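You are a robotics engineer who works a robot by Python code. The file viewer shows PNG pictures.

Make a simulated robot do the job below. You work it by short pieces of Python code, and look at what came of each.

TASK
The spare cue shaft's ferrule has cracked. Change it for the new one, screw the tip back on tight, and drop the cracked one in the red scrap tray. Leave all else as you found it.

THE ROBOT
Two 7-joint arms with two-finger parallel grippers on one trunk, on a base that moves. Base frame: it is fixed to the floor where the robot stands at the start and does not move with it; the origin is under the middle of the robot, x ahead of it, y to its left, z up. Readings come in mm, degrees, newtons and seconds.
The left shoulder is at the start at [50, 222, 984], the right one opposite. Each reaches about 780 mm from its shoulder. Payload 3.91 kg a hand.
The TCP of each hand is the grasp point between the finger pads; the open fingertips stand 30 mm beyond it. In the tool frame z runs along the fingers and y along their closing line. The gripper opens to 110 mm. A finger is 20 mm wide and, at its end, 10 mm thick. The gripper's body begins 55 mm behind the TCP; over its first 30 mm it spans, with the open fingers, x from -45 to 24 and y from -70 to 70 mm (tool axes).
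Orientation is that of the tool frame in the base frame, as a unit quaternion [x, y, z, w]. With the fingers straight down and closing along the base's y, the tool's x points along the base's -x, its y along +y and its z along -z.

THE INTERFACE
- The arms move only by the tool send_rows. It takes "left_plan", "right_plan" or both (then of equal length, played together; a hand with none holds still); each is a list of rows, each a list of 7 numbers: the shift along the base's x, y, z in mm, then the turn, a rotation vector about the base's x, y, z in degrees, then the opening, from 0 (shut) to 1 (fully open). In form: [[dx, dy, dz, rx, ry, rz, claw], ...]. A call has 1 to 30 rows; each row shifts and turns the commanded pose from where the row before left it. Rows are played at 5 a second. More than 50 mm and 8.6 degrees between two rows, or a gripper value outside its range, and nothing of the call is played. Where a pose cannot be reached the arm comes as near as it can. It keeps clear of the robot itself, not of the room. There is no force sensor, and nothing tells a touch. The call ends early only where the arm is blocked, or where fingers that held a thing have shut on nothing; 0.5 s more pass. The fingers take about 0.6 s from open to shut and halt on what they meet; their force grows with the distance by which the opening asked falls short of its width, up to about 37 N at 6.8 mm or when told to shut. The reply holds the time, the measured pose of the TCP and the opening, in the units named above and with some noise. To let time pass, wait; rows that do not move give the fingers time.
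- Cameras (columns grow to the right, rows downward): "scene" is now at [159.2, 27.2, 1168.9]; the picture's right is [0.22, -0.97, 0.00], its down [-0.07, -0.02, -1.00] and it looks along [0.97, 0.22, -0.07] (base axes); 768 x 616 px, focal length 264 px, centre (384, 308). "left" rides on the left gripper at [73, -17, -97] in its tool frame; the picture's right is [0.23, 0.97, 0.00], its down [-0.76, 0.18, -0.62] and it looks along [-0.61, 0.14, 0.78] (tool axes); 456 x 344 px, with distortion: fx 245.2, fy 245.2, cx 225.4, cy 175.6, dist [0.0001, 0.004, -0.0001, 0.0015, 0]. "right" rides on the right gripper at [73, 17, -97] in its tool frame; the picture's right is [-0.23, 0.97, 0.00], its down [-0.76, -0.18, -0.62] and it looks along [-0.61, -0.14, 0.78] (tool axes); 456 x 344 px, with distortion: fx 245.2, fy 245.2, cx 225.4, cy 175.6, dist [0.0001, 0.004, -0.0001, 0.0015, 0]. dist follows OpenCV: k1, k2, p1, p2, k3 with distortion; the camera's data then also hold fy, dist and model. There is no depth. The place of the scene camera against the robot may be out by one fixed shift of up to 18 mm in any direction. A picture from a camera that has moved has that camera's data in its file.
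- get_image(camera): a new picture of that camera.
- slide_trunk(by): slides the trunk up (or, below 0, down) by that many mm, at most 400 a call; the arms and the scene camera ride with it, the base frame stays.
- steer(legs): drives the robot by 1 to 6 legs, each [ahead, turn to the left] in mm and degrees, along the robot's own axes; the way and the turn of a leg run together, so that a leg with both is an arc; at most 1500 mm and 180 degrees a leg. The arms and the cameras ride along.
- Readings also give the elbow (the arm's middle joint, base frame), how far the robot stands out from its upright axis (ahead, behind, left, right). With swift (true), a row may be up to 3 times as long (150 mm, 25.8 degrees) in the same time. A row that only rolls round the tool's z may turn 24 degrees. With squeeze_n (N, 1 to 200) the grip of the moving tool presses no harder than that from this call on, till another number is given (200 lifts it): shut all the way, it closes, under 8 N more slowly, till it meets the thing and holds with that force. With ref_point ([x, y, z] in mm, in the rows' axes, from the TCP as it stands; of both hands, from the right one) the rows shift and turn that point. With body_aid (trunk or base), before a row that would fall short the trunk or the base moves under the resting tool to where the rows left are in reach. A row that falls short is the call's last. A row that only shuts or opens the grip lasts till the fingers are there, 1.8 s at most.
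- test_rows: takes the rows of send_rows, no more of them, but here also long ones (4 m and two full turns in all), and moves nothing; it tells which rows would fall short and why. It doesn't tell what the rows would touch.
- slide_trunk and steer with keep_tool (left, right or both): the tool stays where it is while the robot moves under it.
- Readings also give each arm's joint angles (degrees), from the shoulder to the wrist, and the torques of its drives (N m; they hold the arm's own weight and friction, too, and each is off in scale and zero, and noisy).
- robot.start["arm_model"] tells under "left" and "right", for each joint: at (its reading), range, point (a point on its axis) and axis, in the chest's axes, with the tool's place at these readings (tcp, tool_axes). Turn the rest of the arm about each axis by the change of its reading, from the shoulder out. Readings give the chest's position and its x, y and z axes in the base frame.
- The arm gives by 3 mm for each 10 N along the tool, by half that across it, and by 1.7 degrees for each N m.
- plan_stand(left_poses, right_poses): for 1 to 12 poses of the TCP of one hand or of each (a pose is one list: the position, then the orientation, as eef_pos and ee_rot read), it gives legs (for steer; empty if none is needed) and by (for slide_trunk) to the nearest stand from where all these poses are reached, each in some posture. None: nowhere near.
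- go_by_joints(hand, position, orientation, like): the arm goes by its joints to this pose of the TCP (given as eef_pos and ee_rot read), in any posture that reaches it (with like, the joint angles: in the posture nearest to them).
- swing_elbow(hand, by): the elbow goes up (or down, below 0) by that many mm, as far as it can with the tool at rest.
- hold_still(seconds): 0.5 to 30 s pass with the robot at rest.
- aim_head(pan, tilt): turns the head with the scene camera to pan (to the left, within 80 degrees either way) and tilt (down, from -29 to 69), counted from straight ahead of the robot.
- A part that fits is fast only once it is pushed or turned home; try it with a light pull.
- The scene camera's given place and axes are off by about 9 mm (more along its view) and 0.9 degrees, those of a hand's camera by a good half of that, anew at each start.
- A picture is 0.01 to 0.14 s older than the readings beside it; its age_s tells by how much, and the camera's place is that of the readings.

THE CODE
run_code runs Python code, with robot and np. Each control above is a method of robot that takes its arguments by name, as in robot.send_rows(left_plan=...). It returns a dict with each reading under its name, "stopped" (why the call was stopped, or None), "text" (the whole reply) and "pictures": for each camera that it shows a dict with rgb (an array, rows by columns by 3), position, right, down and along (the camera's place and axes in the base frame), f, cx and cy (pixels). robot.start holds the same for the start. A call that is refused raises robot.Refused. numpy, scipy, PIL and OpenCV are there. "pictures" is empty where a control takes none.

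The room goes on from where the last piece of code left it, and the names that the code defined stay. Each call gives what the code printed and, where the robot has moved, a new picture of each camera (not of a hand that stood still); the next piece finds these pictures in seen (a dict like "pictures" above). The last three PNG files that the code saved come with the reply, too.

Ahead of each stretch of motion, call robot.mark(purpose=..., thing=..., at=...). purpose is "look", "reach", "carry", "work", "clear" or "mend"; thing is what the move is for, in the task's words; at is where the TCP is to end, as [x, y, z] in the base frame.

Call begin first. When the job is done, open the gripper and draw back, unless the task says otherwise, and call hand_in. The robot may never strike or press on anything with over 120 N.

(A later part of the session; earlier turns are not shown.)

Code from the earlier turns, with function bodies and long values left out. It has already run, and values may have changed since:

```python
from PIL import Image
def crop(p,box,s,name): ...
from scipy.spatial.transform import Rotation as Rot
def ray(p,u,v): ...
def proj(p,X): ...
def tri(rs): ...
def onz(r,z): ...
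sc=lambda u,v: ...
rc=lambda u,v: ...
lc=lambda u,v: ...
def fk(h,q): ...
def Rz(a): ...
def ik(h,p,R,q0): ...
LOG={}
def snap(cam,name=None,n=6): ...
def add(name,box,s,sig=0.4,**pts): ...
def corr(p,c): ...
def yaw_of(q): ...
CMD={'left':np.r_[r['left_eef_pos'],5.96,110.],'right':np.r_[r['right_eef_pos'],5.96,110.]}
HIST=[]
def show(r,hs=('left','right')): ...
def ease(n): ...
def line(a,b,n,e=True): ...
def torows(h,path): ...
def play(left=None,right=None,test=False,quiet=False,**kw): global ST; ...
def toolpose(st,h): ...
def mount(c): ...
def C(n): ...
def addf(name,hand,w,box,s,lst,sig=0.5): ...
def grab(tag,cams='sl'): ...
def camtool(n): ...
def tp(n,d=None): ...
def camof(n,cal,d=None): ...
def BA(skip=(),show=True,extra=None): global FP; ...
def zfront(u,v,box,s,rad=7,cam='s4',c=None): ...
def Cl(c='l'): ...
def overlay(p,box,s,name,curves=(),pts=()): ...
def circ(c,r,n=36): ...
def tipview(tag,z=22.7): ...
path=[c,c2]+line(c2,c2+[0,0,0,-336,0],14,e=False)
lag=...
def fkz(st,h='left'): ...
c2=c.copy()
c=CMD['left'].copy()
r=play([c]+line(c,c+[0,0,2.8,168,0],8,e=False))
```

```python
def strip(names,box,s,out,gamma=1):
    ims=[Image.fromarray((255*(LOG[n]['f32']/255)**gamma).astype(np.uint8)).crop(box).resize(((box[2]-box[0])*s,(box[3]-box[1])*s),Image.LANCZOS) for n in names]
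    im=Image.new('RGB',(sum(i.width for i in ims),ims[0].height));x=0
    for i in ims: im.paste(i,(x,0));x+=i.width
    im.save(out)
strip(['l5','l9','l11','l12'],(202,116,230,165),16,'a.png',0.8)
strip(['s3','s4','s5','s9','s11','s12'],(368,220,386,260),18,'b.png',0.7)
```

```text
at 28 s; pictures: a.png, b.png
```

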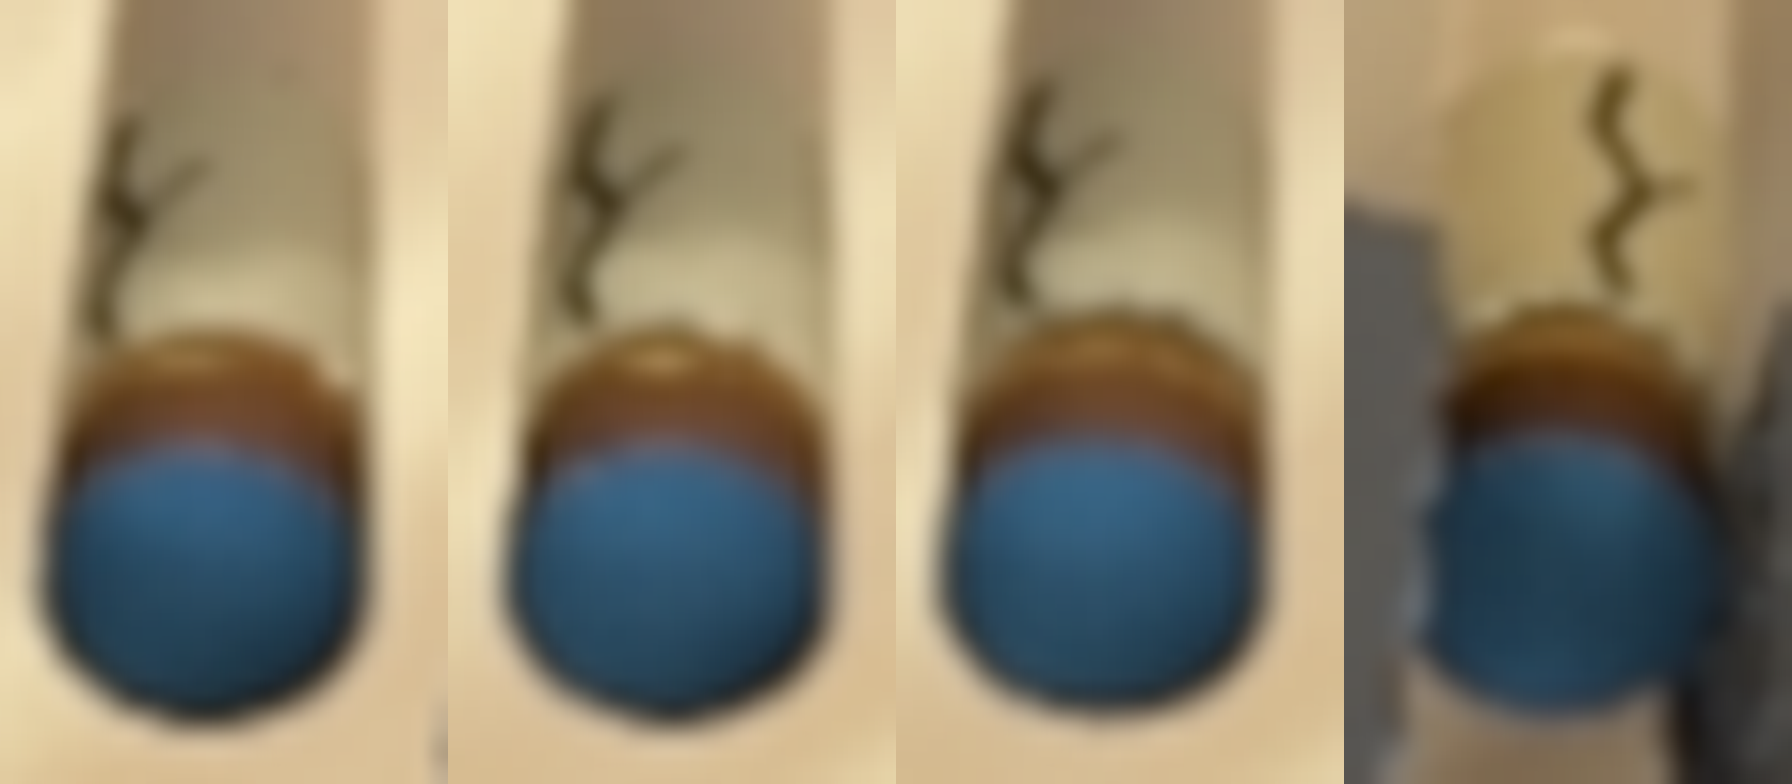

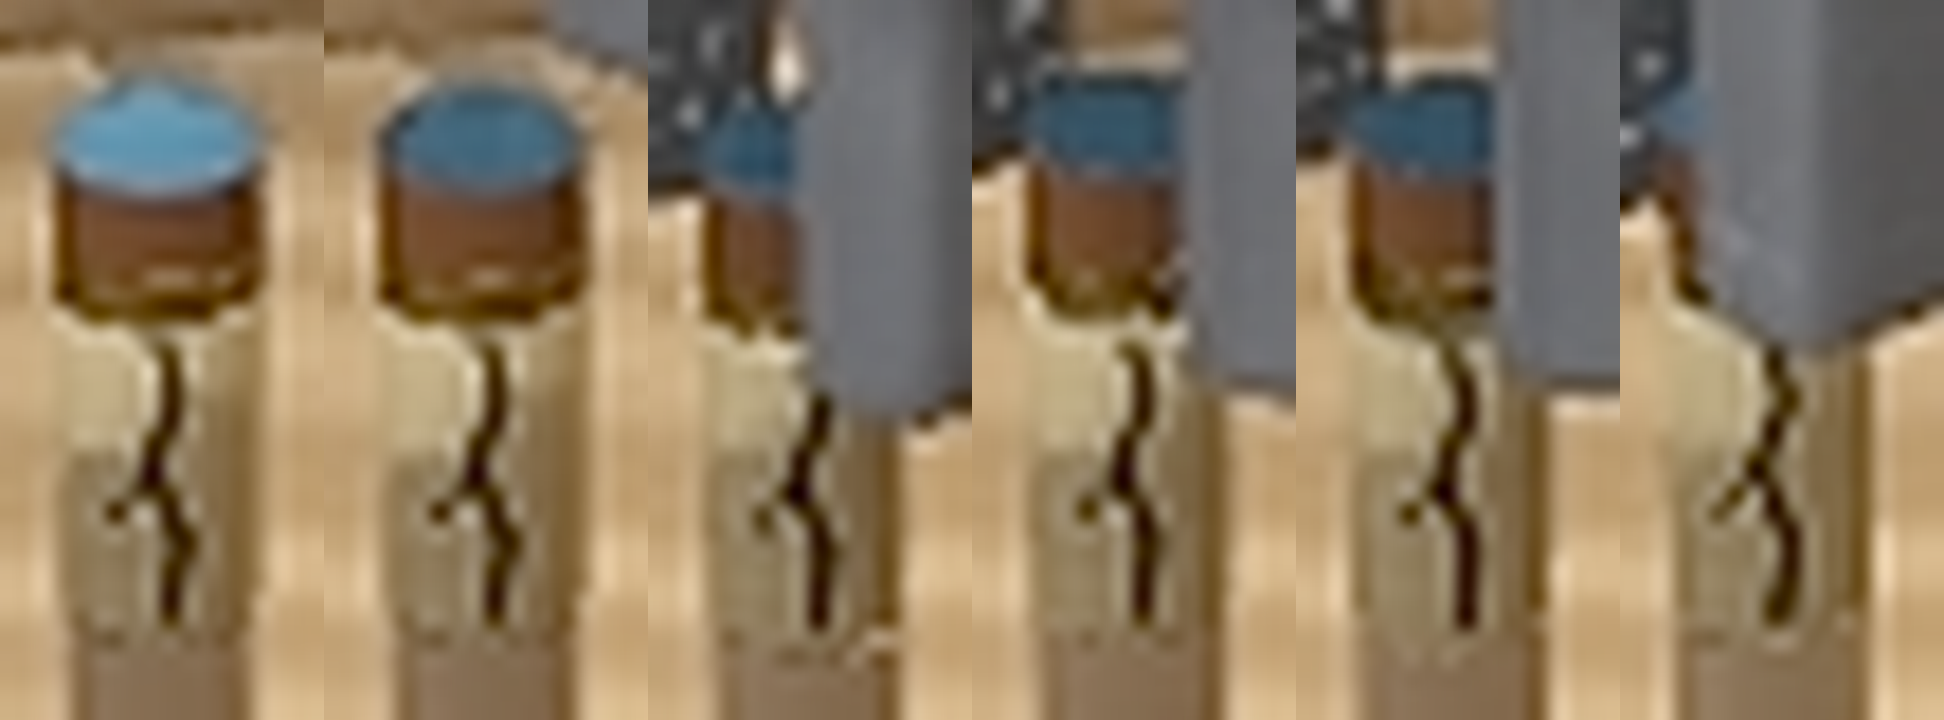

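```python
robot.mark(purpose='work',thing='cue tip',at=[710.5,31.6,979])
c=CMD['left'].copy()
r=play(line(c,c+[0,0,0.5,167,0],7,e=False));print(fkz(r))
grab('13');tipview('13')
```

```text
t 29.4 stopped None chest [278.5, 14.0, 983.4]
left [709.8, 31.7, 975.8] ypr [-64.68  -0.13  -0.22] w 11.4 cmd [709.2  32.6 979.  295.    0. ]
   q [143.3, -5.0, -132.2, 74.6, -23.9, 76.8, 158.0] tau [17.51, 8.01, 5.38, -8.04, 0.29, 0.44, 0.24]
[430.7 -28.4  -8.3]
l tool from cam [711.2  31.7 975.6] [-64.95  -0.21  -0.25]
at 29 s; pictures: scene, left, a.png
```

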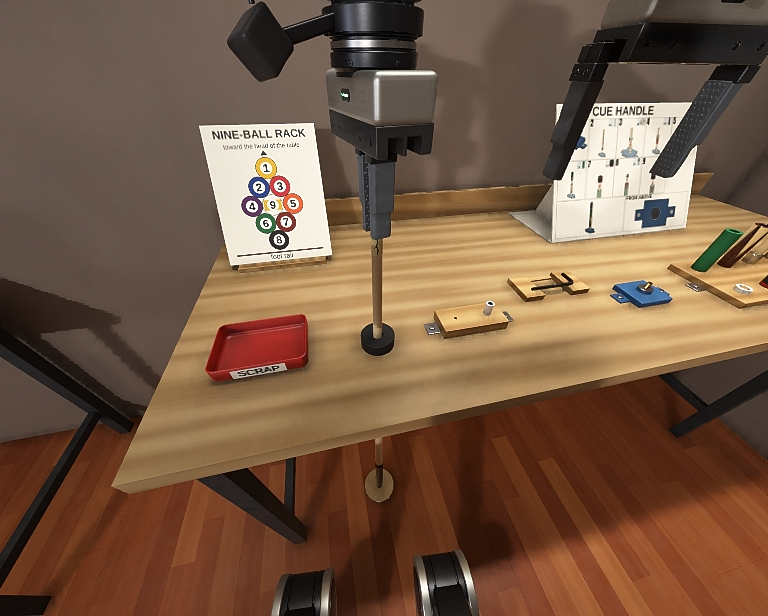

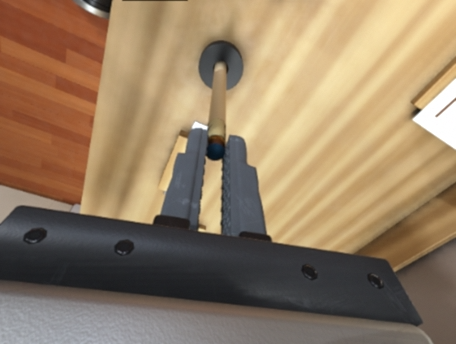

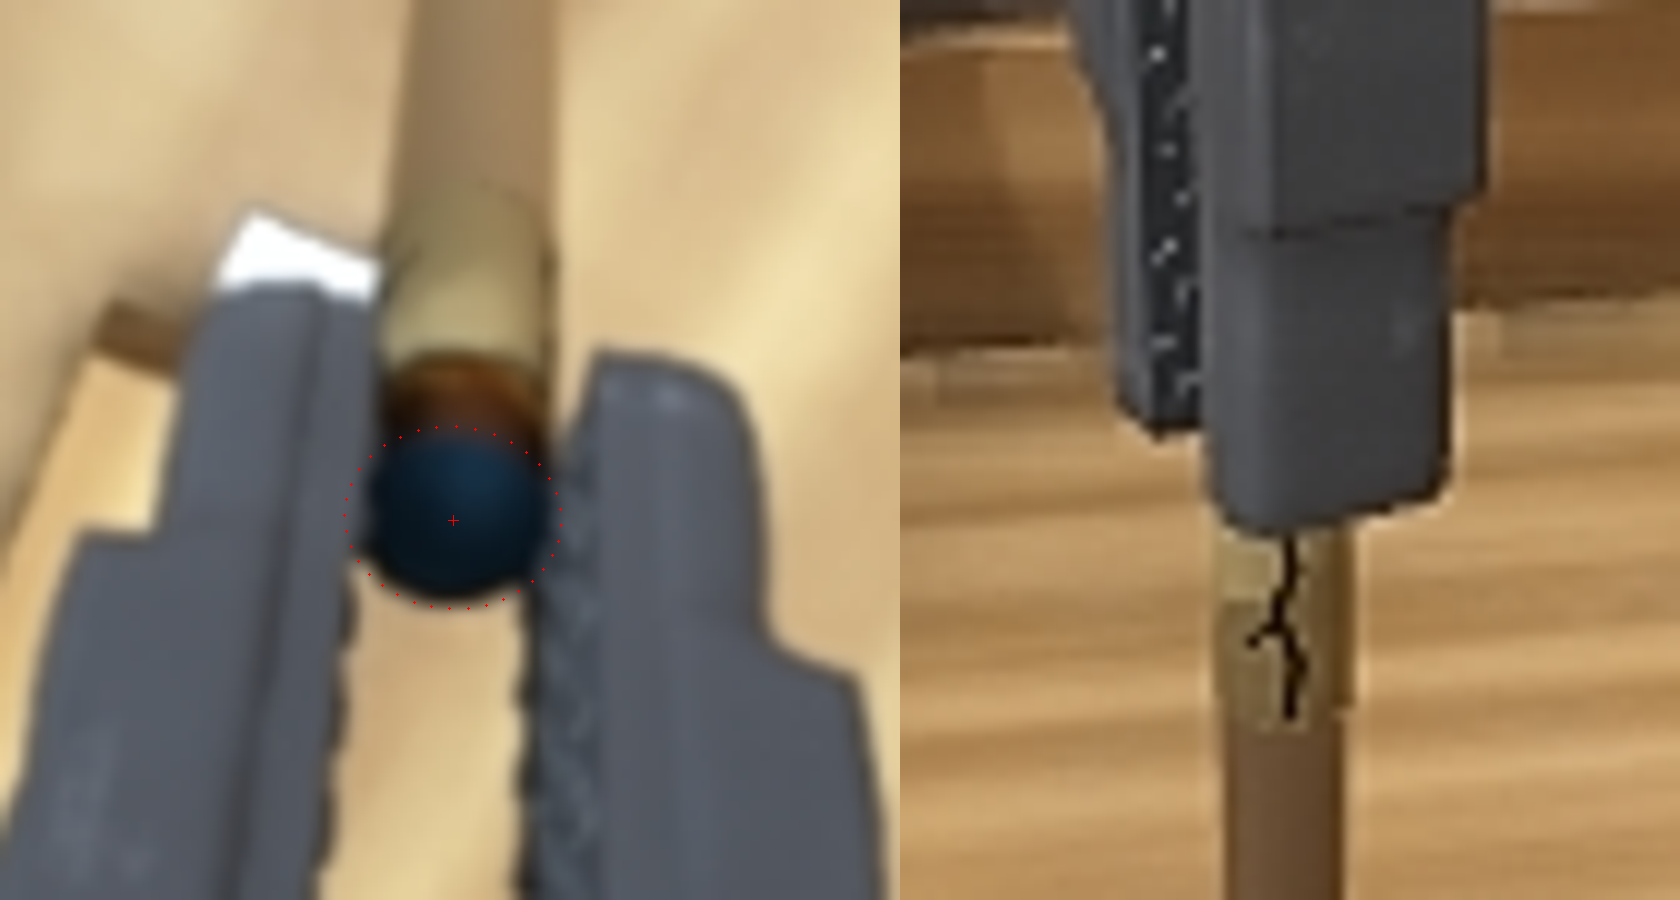

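```python
strip(['l8','l10','l13'],(200,114,232,166),18,'a.png',0.7)
strip(['s8','s10','s13'],(362,220,394,262),18,'b.png',0.7)
from scipy.ndimage import map_coordinates
for n in ('l8','l10','l13'):
    v=np.arange(116,164,1.);u=214.6+(150-v)*0.07
    f=LOG[n]['f32']
    print(n,np.mean([map_coordinates(f[...,1],[v,u+k],order=1) for k in(-2,-1,0,1,2)],0).round().astype(int))
def jac(h,q):
    p0,R0,_=fk(h,q);J=[]
    for i in range(7):
        q2=np.array(q,float);q2[i]+=.01;p,R,_=fk(h,q2)
        J.append(np.r_[(p-p0)/1000,Rot.from_matrix(R@R0.T).as_rotvec()]/np.radians(.01))
    return np.array(J)
print(jac('left',r['left_joint angles']).round(2))
```

```text
l8 [122 122 121 120 121 124 126 126 127 127 128 131 136 144 152 159 163 164
 162 147 114  78  64  50  42  42  41  44  44  41  41  41  40  38  34  31
  28  26  24  22  22  23  23  21  43 107 164 175]
l10 [124 124 125 126 127 128 129 129 130 131 135 141 151 160 166 170 171 170
 163 137  91  64  53  46  44  44  44  47  45  42  42  42  41  38  35  32
  29  26  24  23  23  24  24  23  51 114 165 174]
l13 [124 124 123 125 126 127 127 128 129 131 135 142 151 159 163 164 166 165
 138  83  56  59  54  47  44  44  46  46  45  43  43  42  40  37  34  31
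  28  26  24  23  23  23  21  29  92 158 172 170]
[[ 0.01  0.    0.38 -0.   -1.   -0.  ]
 [ 0.15  0.22  0.2  -0.8   0.    0.6 ]
 [-0.2  -0.31  0.12 -0.6   0.09 -0.8 ]
 [-0.24  0.07 -0.26  0.63  0.67 -0.4 ]
 [-0.14 -0.12  0.   -0.64  0.73  0.22]
 [-0.12  0.14 -0.    0.75  0.66 -0.  ]
 [ 0.    0.    0.   -0.    0.    1.  ]]
at 29 s; pictures: a.png, b.png
```

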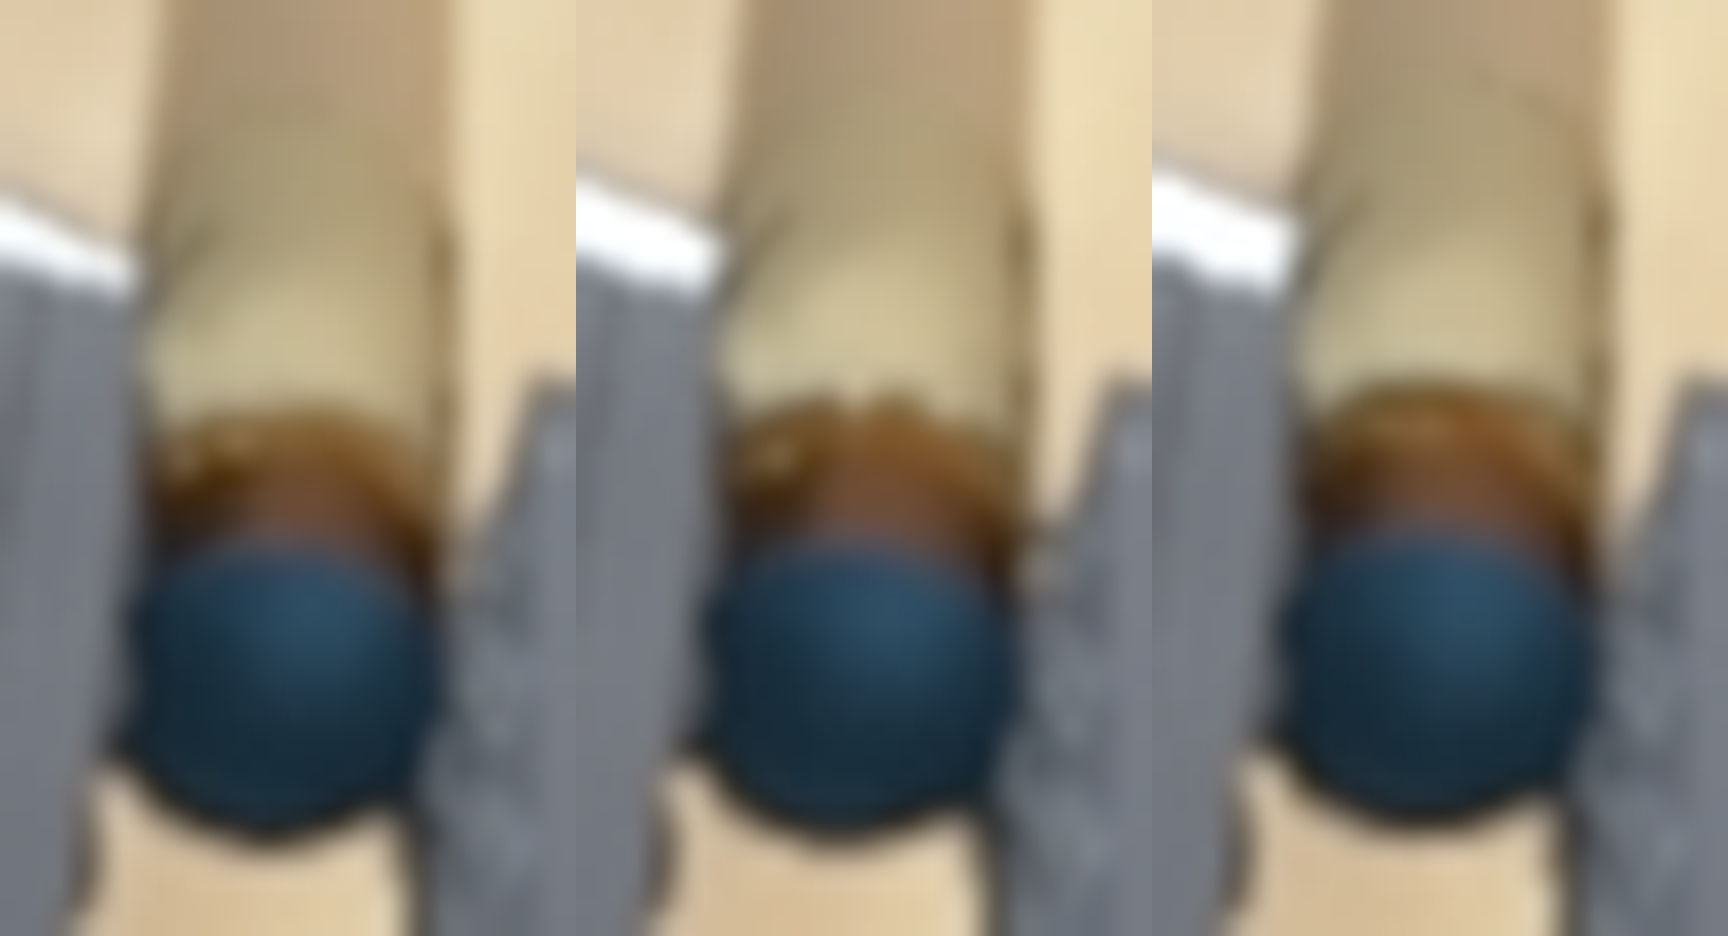

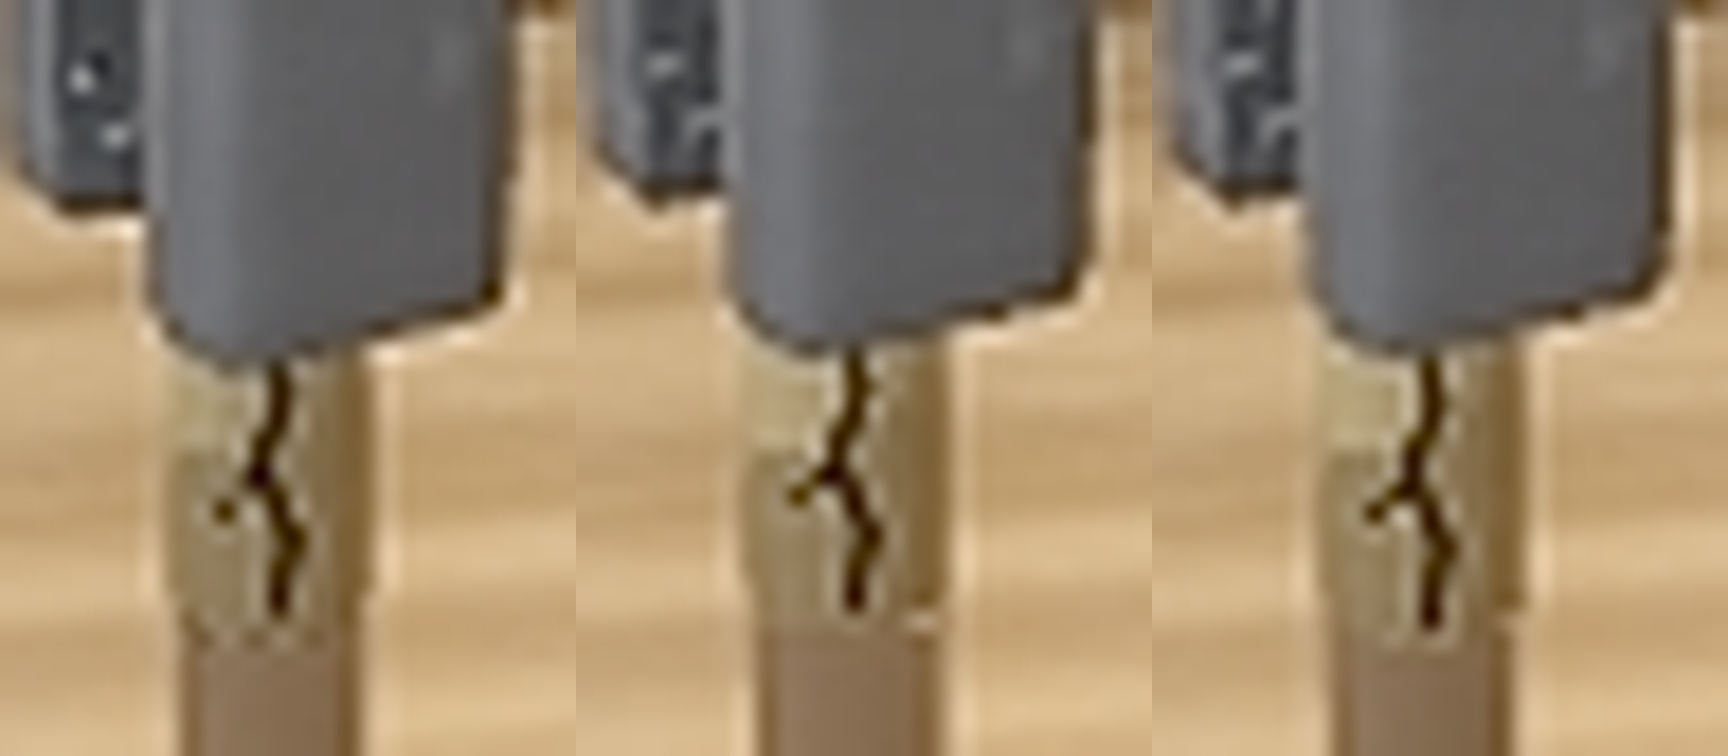

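```python
robot.mark(purpose='work',thing='cue tip',at=[710.5,31.6,979])
c=CMD['left'].copy();c[2]=975.9
c2=c.copy();c2[4]=24
r=play([c,c2]+line(c2,c2+[0,0,0,-335,0],14,e=False));print(fkz(r))
grab('14')
c=CMD['left'].copy();c[4]=0
a=c+[0,0,2.4,48,0]
r=play([c]+line(c,a,3,e=False)+line(a,c+[0,0,3.4,335,0],12,e=False));print(fkz(r))
grab('15');tipview('15')
strip(['l5','l9','l11','l14'],(202,116,230,165),16,'b.png',0.8)
```

```text
t 33.3 stopped None chest [277.9, 14.5, 985.0]
left [709.9, 31.8, 975.6] ypr [-39.99   0.29  -0.14] w 24.2 cmd [709.2  32.6 975.9 -40.   24. ]
   q [110.6, 5.5, -83.2, 74.1, -71.9, 103.5, -154.0] tau [16.62, 2.79, 7.58, -1.25, 0.21, 0.27, 0.24]
[431.8 -28.5  -9.3]
l tool from cam [710.3  33.  975.4] [-40.03   0.27  -0.19]
t 37.2 stopped None chest [279.7, 14.1, 983.6]
left [711.4, 31.7, 975.6] ypr [-6.484e+01  1.600e-01 -4.000e-02] w 11.2 cmd [709.2  32.6 979.3 295.    0. ]
   q [142.8, -4.9, -131.6, 74.0, -24.6, 77.6, 158.4] tau [17.89, 7.36, 5.19, -9.02, 0.15, 0.18, 0.25]
[431.3 -28.5  -7.3]
l tool from cam [711.4  32.6 976.3] [-6.477e+01  1.000e-01  2.000e-02]
at 37 s; pictures: scene, a.png, b.png
```

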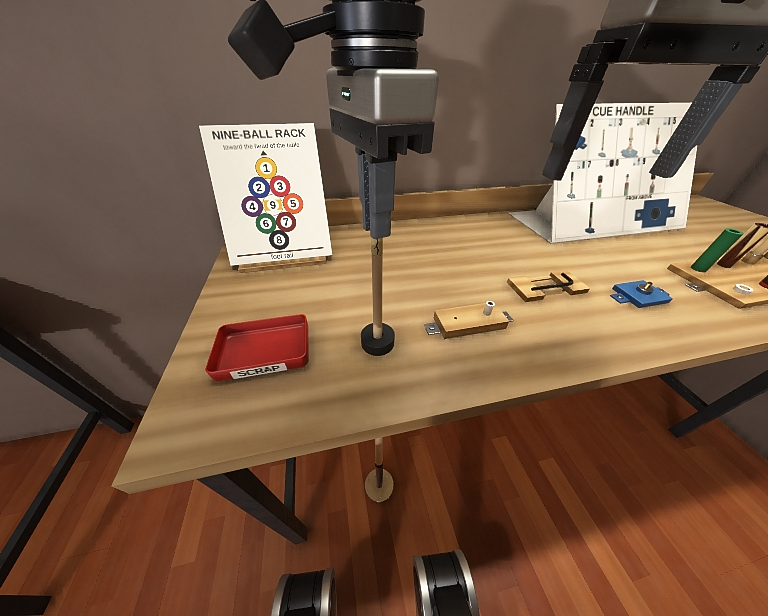

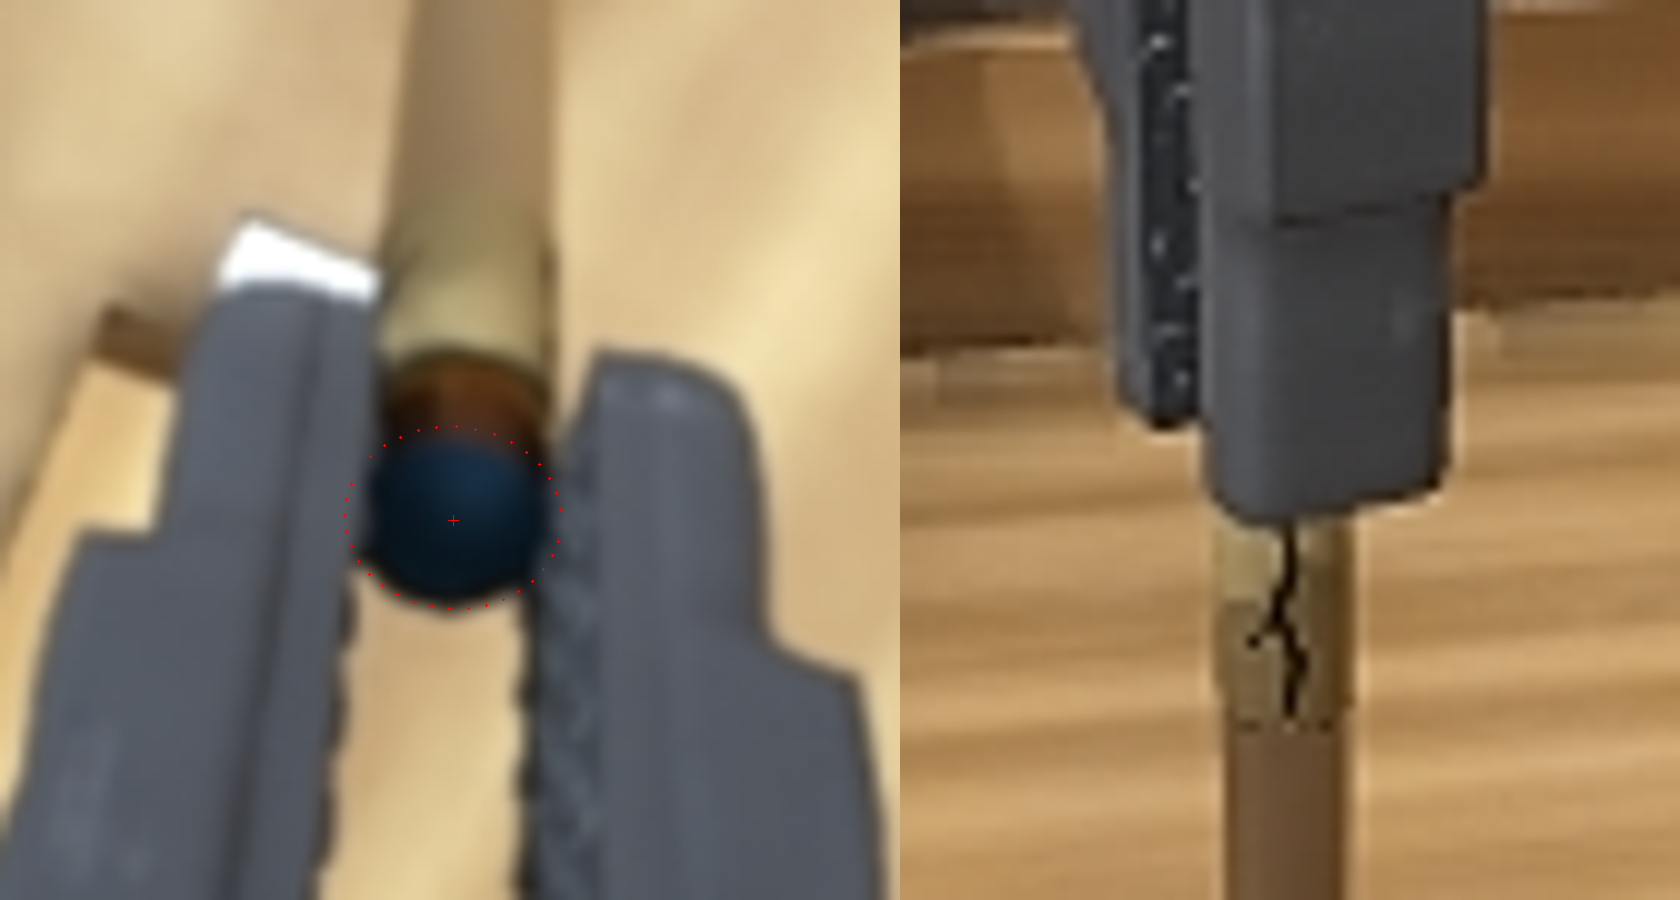

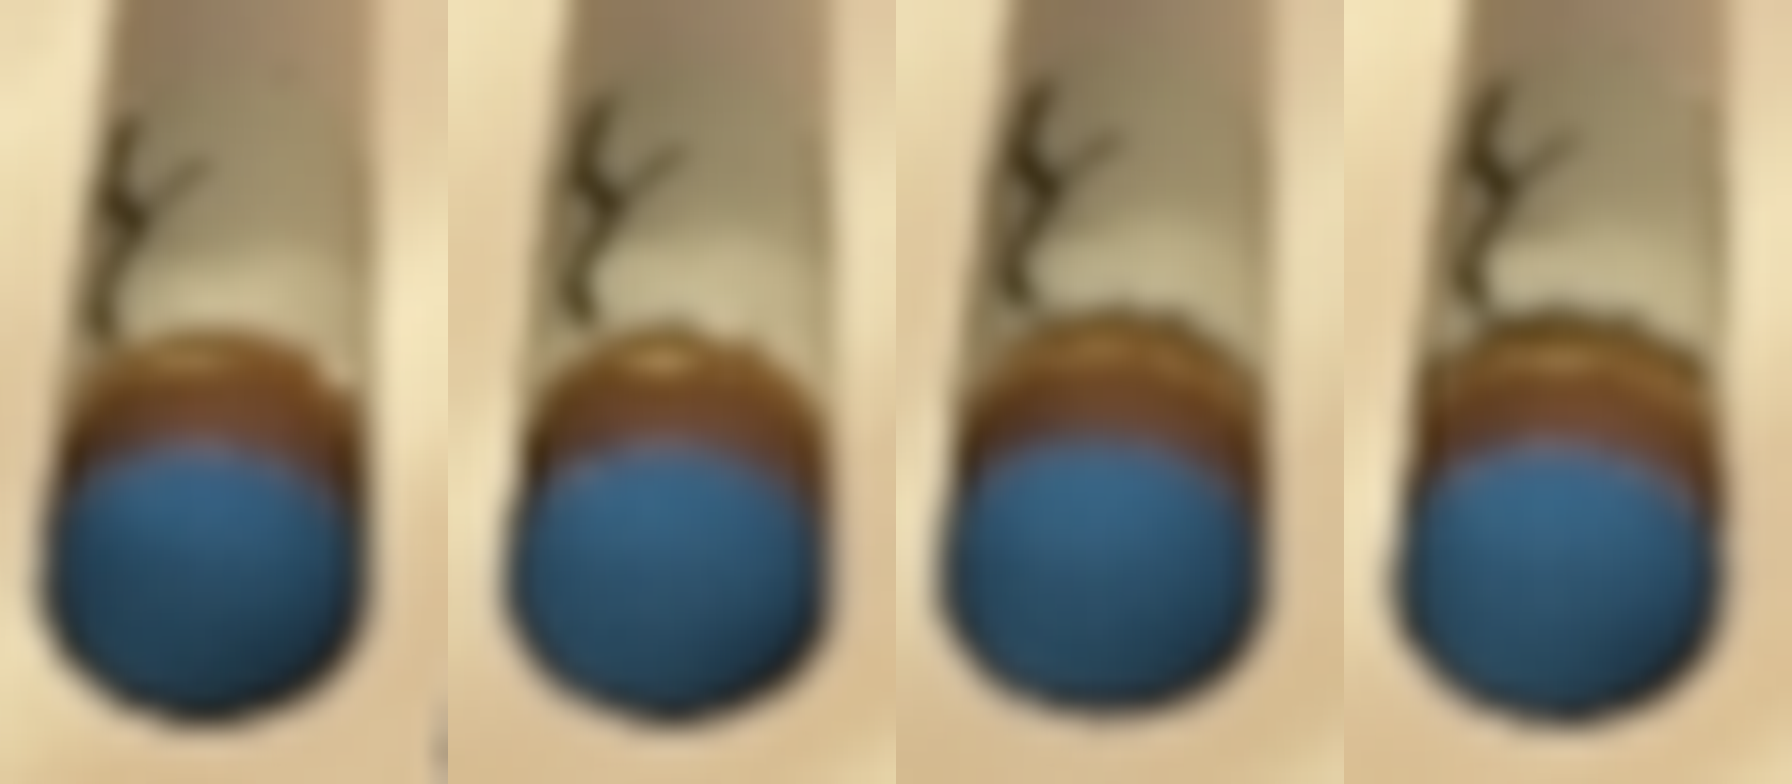

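```python
NS=4;ZG=975.9
def stroke():
    global NS,ZG
    ZG+=0.63;NS+=1
    robot.mark(purpose='work',thing='cue tip',at=[710.5,31.6,ZG+3])
    c=CMD['left'].copy();c[2]=ZG
    c2=c.copy();c2[4]=24
    r=play([c,c2]+line(c2,c2+[0,0,0,-335,0],14,e=False),quiet=True)
    if r['stopped']: return False
    grab('o%d'%NS)
    c=CMD['left'].copy();c[4]=0
    a=c+[0,0,2.4,48,0]
    r=play([c]+line(c,a,3,e=False)+line(a,c+[0,0,3.4,335,0],12,e=False))
    grab('e%d'%NS)
    lag=CMD['left'][2]-fkz(r)[2]-985
    print(NS,fkz(r),'lag',round(lag,1))
    return (not r['stopped']) and r['left_joint torques'][3]<-7.3 and lag>0.7
for i in range(2):
    if not stroke(): break
tipview('e%d'%NS)
strip(['l11','l14']+['lo%d'%k for k in range(5,NS+1)],(202,116,230,165),16,'b.png',0.8)
```

```text
l tool from cam [710.6  32.8 977.5] [-40.02  -0.07  -0.05]
t 45.0 stopped None chest [278.8, 15.2, 984.4]
left [709.8, 32.4, 976.5] ypr [-6.468e+01 -6.000e-02  1.000e-01] w 10.9 cmd [709.2  32.6 979.9 295.    0. ]
   q [142.3, -4.5, -130.6, 74.1, -25.9, 77.9, 159.3] tau [18.52, 7.35, 4.77, -8.56, 0.33, 0.18, 0.3]
l tool from cam [710.8  33.1 978.7] [-6.47e+01 -1.00e-02  3.20e-01]
5 [430.9 -28.6  -7.6] lag 2.5
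l tool from cam [710.   33.  978.1] [-4.002e+01 -4.000e-02 -0.000e+00]
t 52.7 stopped None chest [278.5, 14.8, 984.7]
left [710.0, 31.9, 981.0] ypr [-6.468e+01  4.000e-02  1.600e-01] w 11.3 cmd [709.2  32.6 980.6 295.    0. ]
   q [142.0, -4.0, -129.6, 73.5, -26.7, 78.8, 159.8] tau [13.61, 5.64, 3.85, -5.59, 0.14, 0.14, 0.21]
l tool from cam [709.5  31.8 982.1] [-6.475e+01 -2.000e-02  3.000e-02]
6 [431.4 -28.7  -3. ] lag -1.4
at 53 s; pictures: scene, left, a.png, b.png
```

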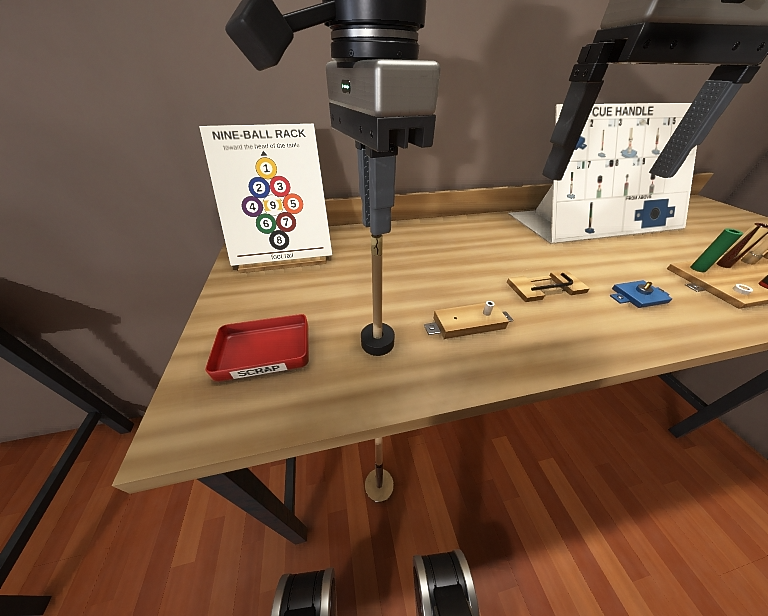

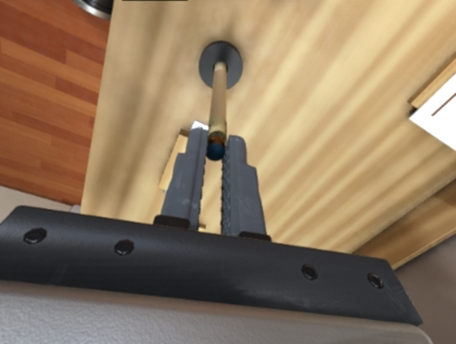

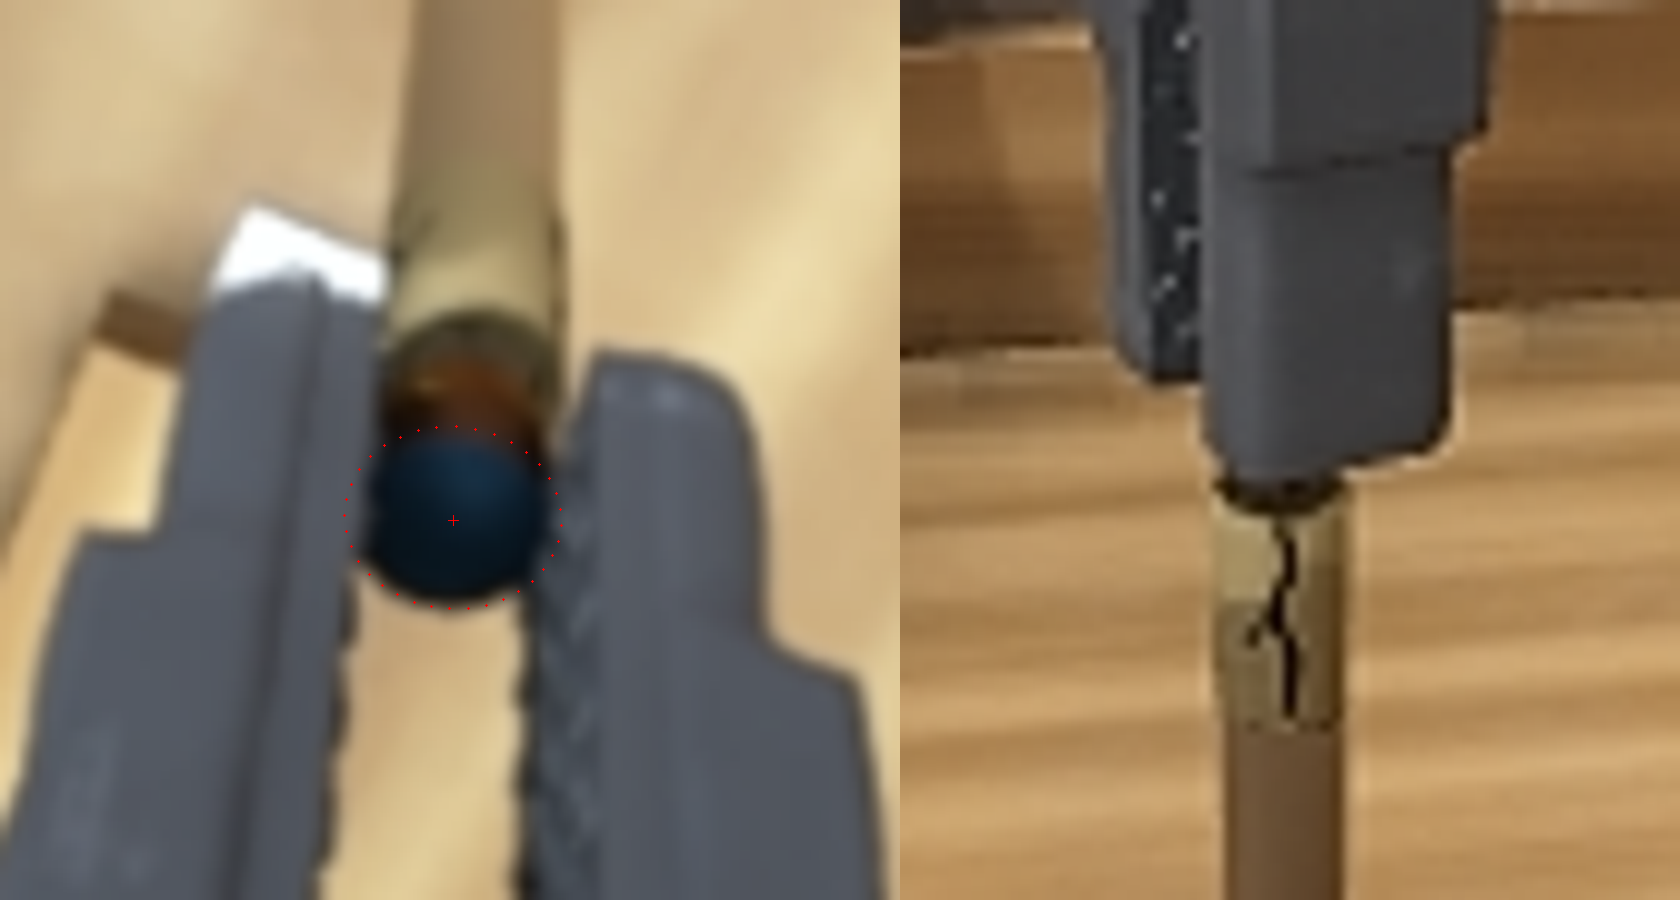

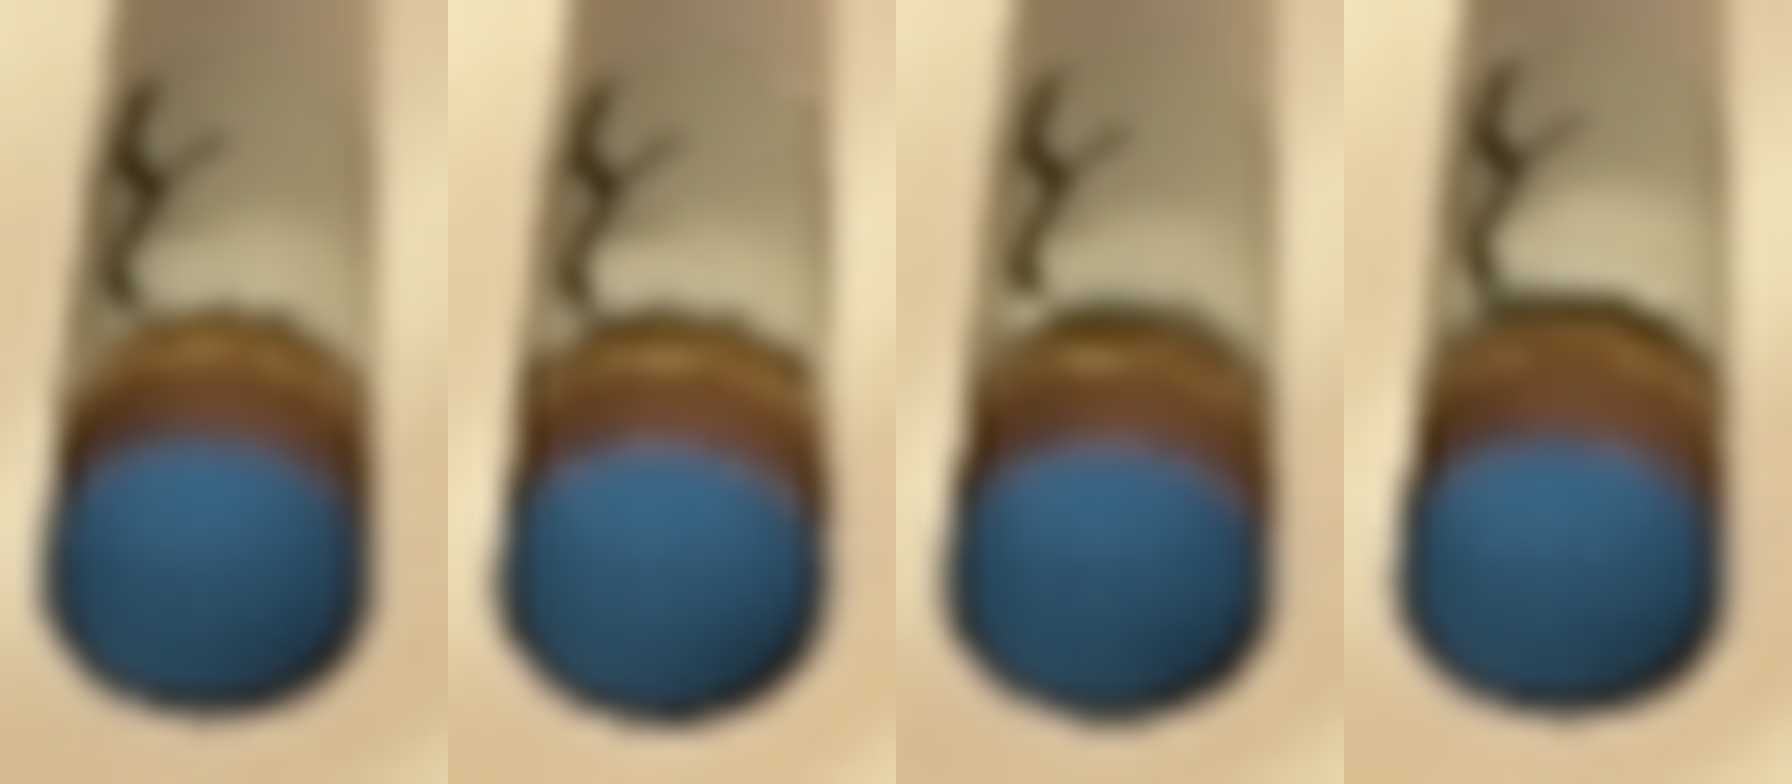

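```python
robot.mark(purpose='carry',thing='cue tip',at=[710.5,31.6,1000])
c=CMD['left'].copy()
r=play(line(c,c+[0,0,18,0,0],3));print(fkz(r))
grab('20');tipview('20')
```

```text
t 53.6 stopped None chest [278.5, 14.8, 984.7]
left [710.8, 32.5, 998.9] ypr [-6.484e+01 -1.600e-01  4.000e-02] w 11.3 cmd [709.2  32.6 998.6 295.    0. ]
   q [142.7, -4.1, -128.8, 70.8, -26.2, 82.0, 159.0] tau [14.51, 5.35, 3.92, -5.78, 0.12, 0.14, 0.21]
[431.2 -28.8  15.2]
l tool from cam [ 710.4   33.  1000. ] [-6.487e+01 -6.000e-02  7.000e-02]
at 54 s; pictures: scene, left, a.png
```

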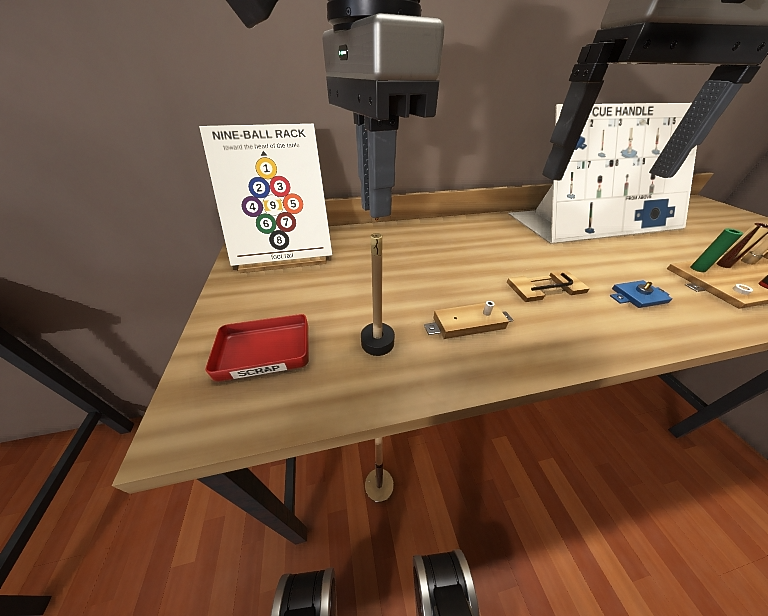

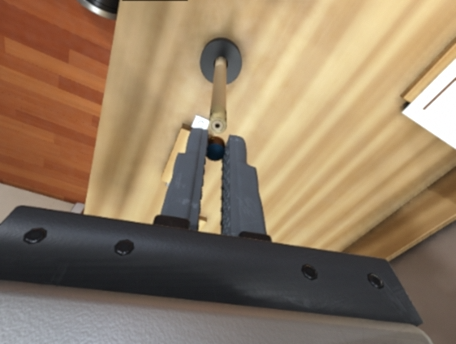

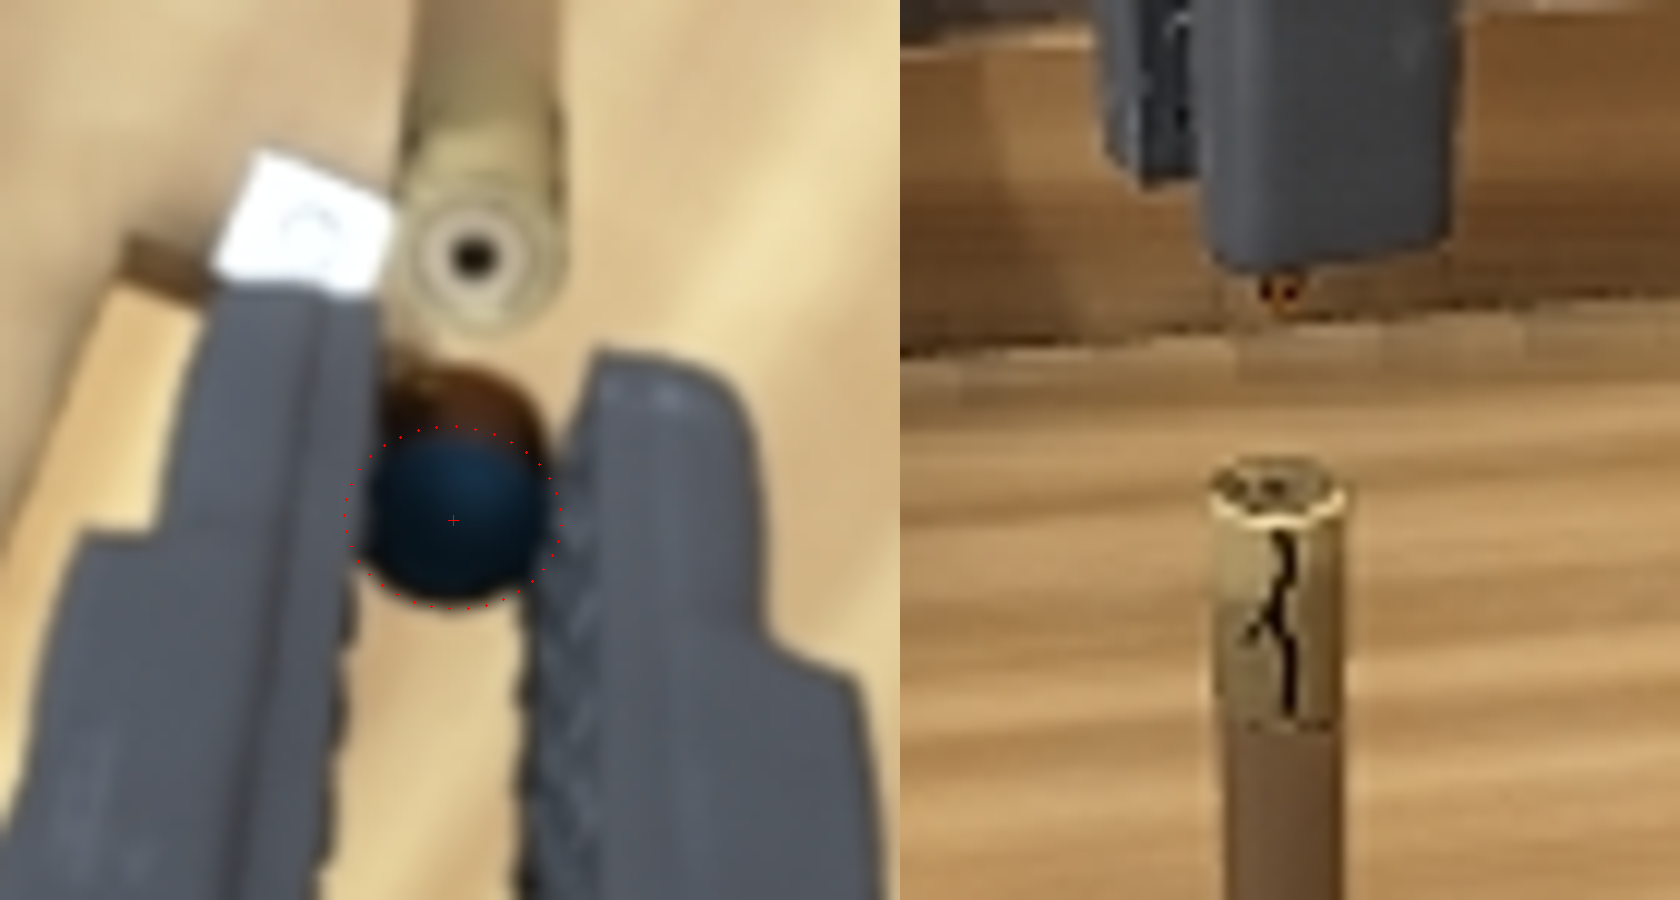

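```python
LREF=CMD['left'].copy()
Lp=line(CMD['left'],[685,410,1005,295,0],13)
Rp=line(CMD['right'],[710.5,31.6,988,2,26],13)
play(Lp,Rp,test=True)
robot.mark(purpose='reach',thing='cracked ferrule',at=[710.5,31.6,958])
r=play(Lp,Rp);print(fkz(r,'right'))
grab('21','slr')
def rview(tag,cs=(),sbox=(345,195,410,270)):
    overlay(LOG['r'+tag],(190,85,280,175),10,'a.png',[(proj(Cl('r'),circ([0,0,z],rad)),(255,0,0)) for z,rad in cs],[(proj(Cl('r'),[0,0,z])[0],(255,0,0)) for z,rad in cs])
    crop(LOG['s'+tag],sbox,12,'b.png')
    a=Image.open('a.png');b=Image.open('b.png');im=Image.new('RGB',(a.width+b.width,900));im.paste(a,(0,0));im.paste(b,(a.width,0));im.save('a.png')
    import os;os.remove('b.png')
rview('21',[(988-942.3,6.5)])
```

```text
every row is in reach
t 56.7 stopped None chest [278.5, 14.7, 984.5]
left [685.1, 408.7, 1004.3] ypr [-64.84   0.    -0.  ] w 11.3 cmd [ 685.  410. 1005.  295.    0.]
   q [143.6, 50.6, -129.8, 82.4, -60.0, 99.5, 131.7] tau [13.4, -6.67, 6.83, -2.33, 0.01, 0.1, 0.29]
right [710.8, 32.5, 988.2] ypr [ 2.18 -0.35 -0.11] w 26.0 cmd [710.5  31.6 988.    2.   26. ]
   q [127.9, 14.1, -105.5, 81.6, -53.5, 91.3, -113.2] tau [12.33, 0.94, 4.98, -3.6, -0.04, -0.13, -0.02]
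[431.5 -28.3   4. ]
l tool from cam [ 686.8  409.4 1004.6] [-6.502e+01  5.000e-02  6.000e-02]
r tool from cam [710.   32.8 987.6] [ 2.12 -0.27 -0.1 ]
at 57 s; pictures: scene, right, left, a.png
```

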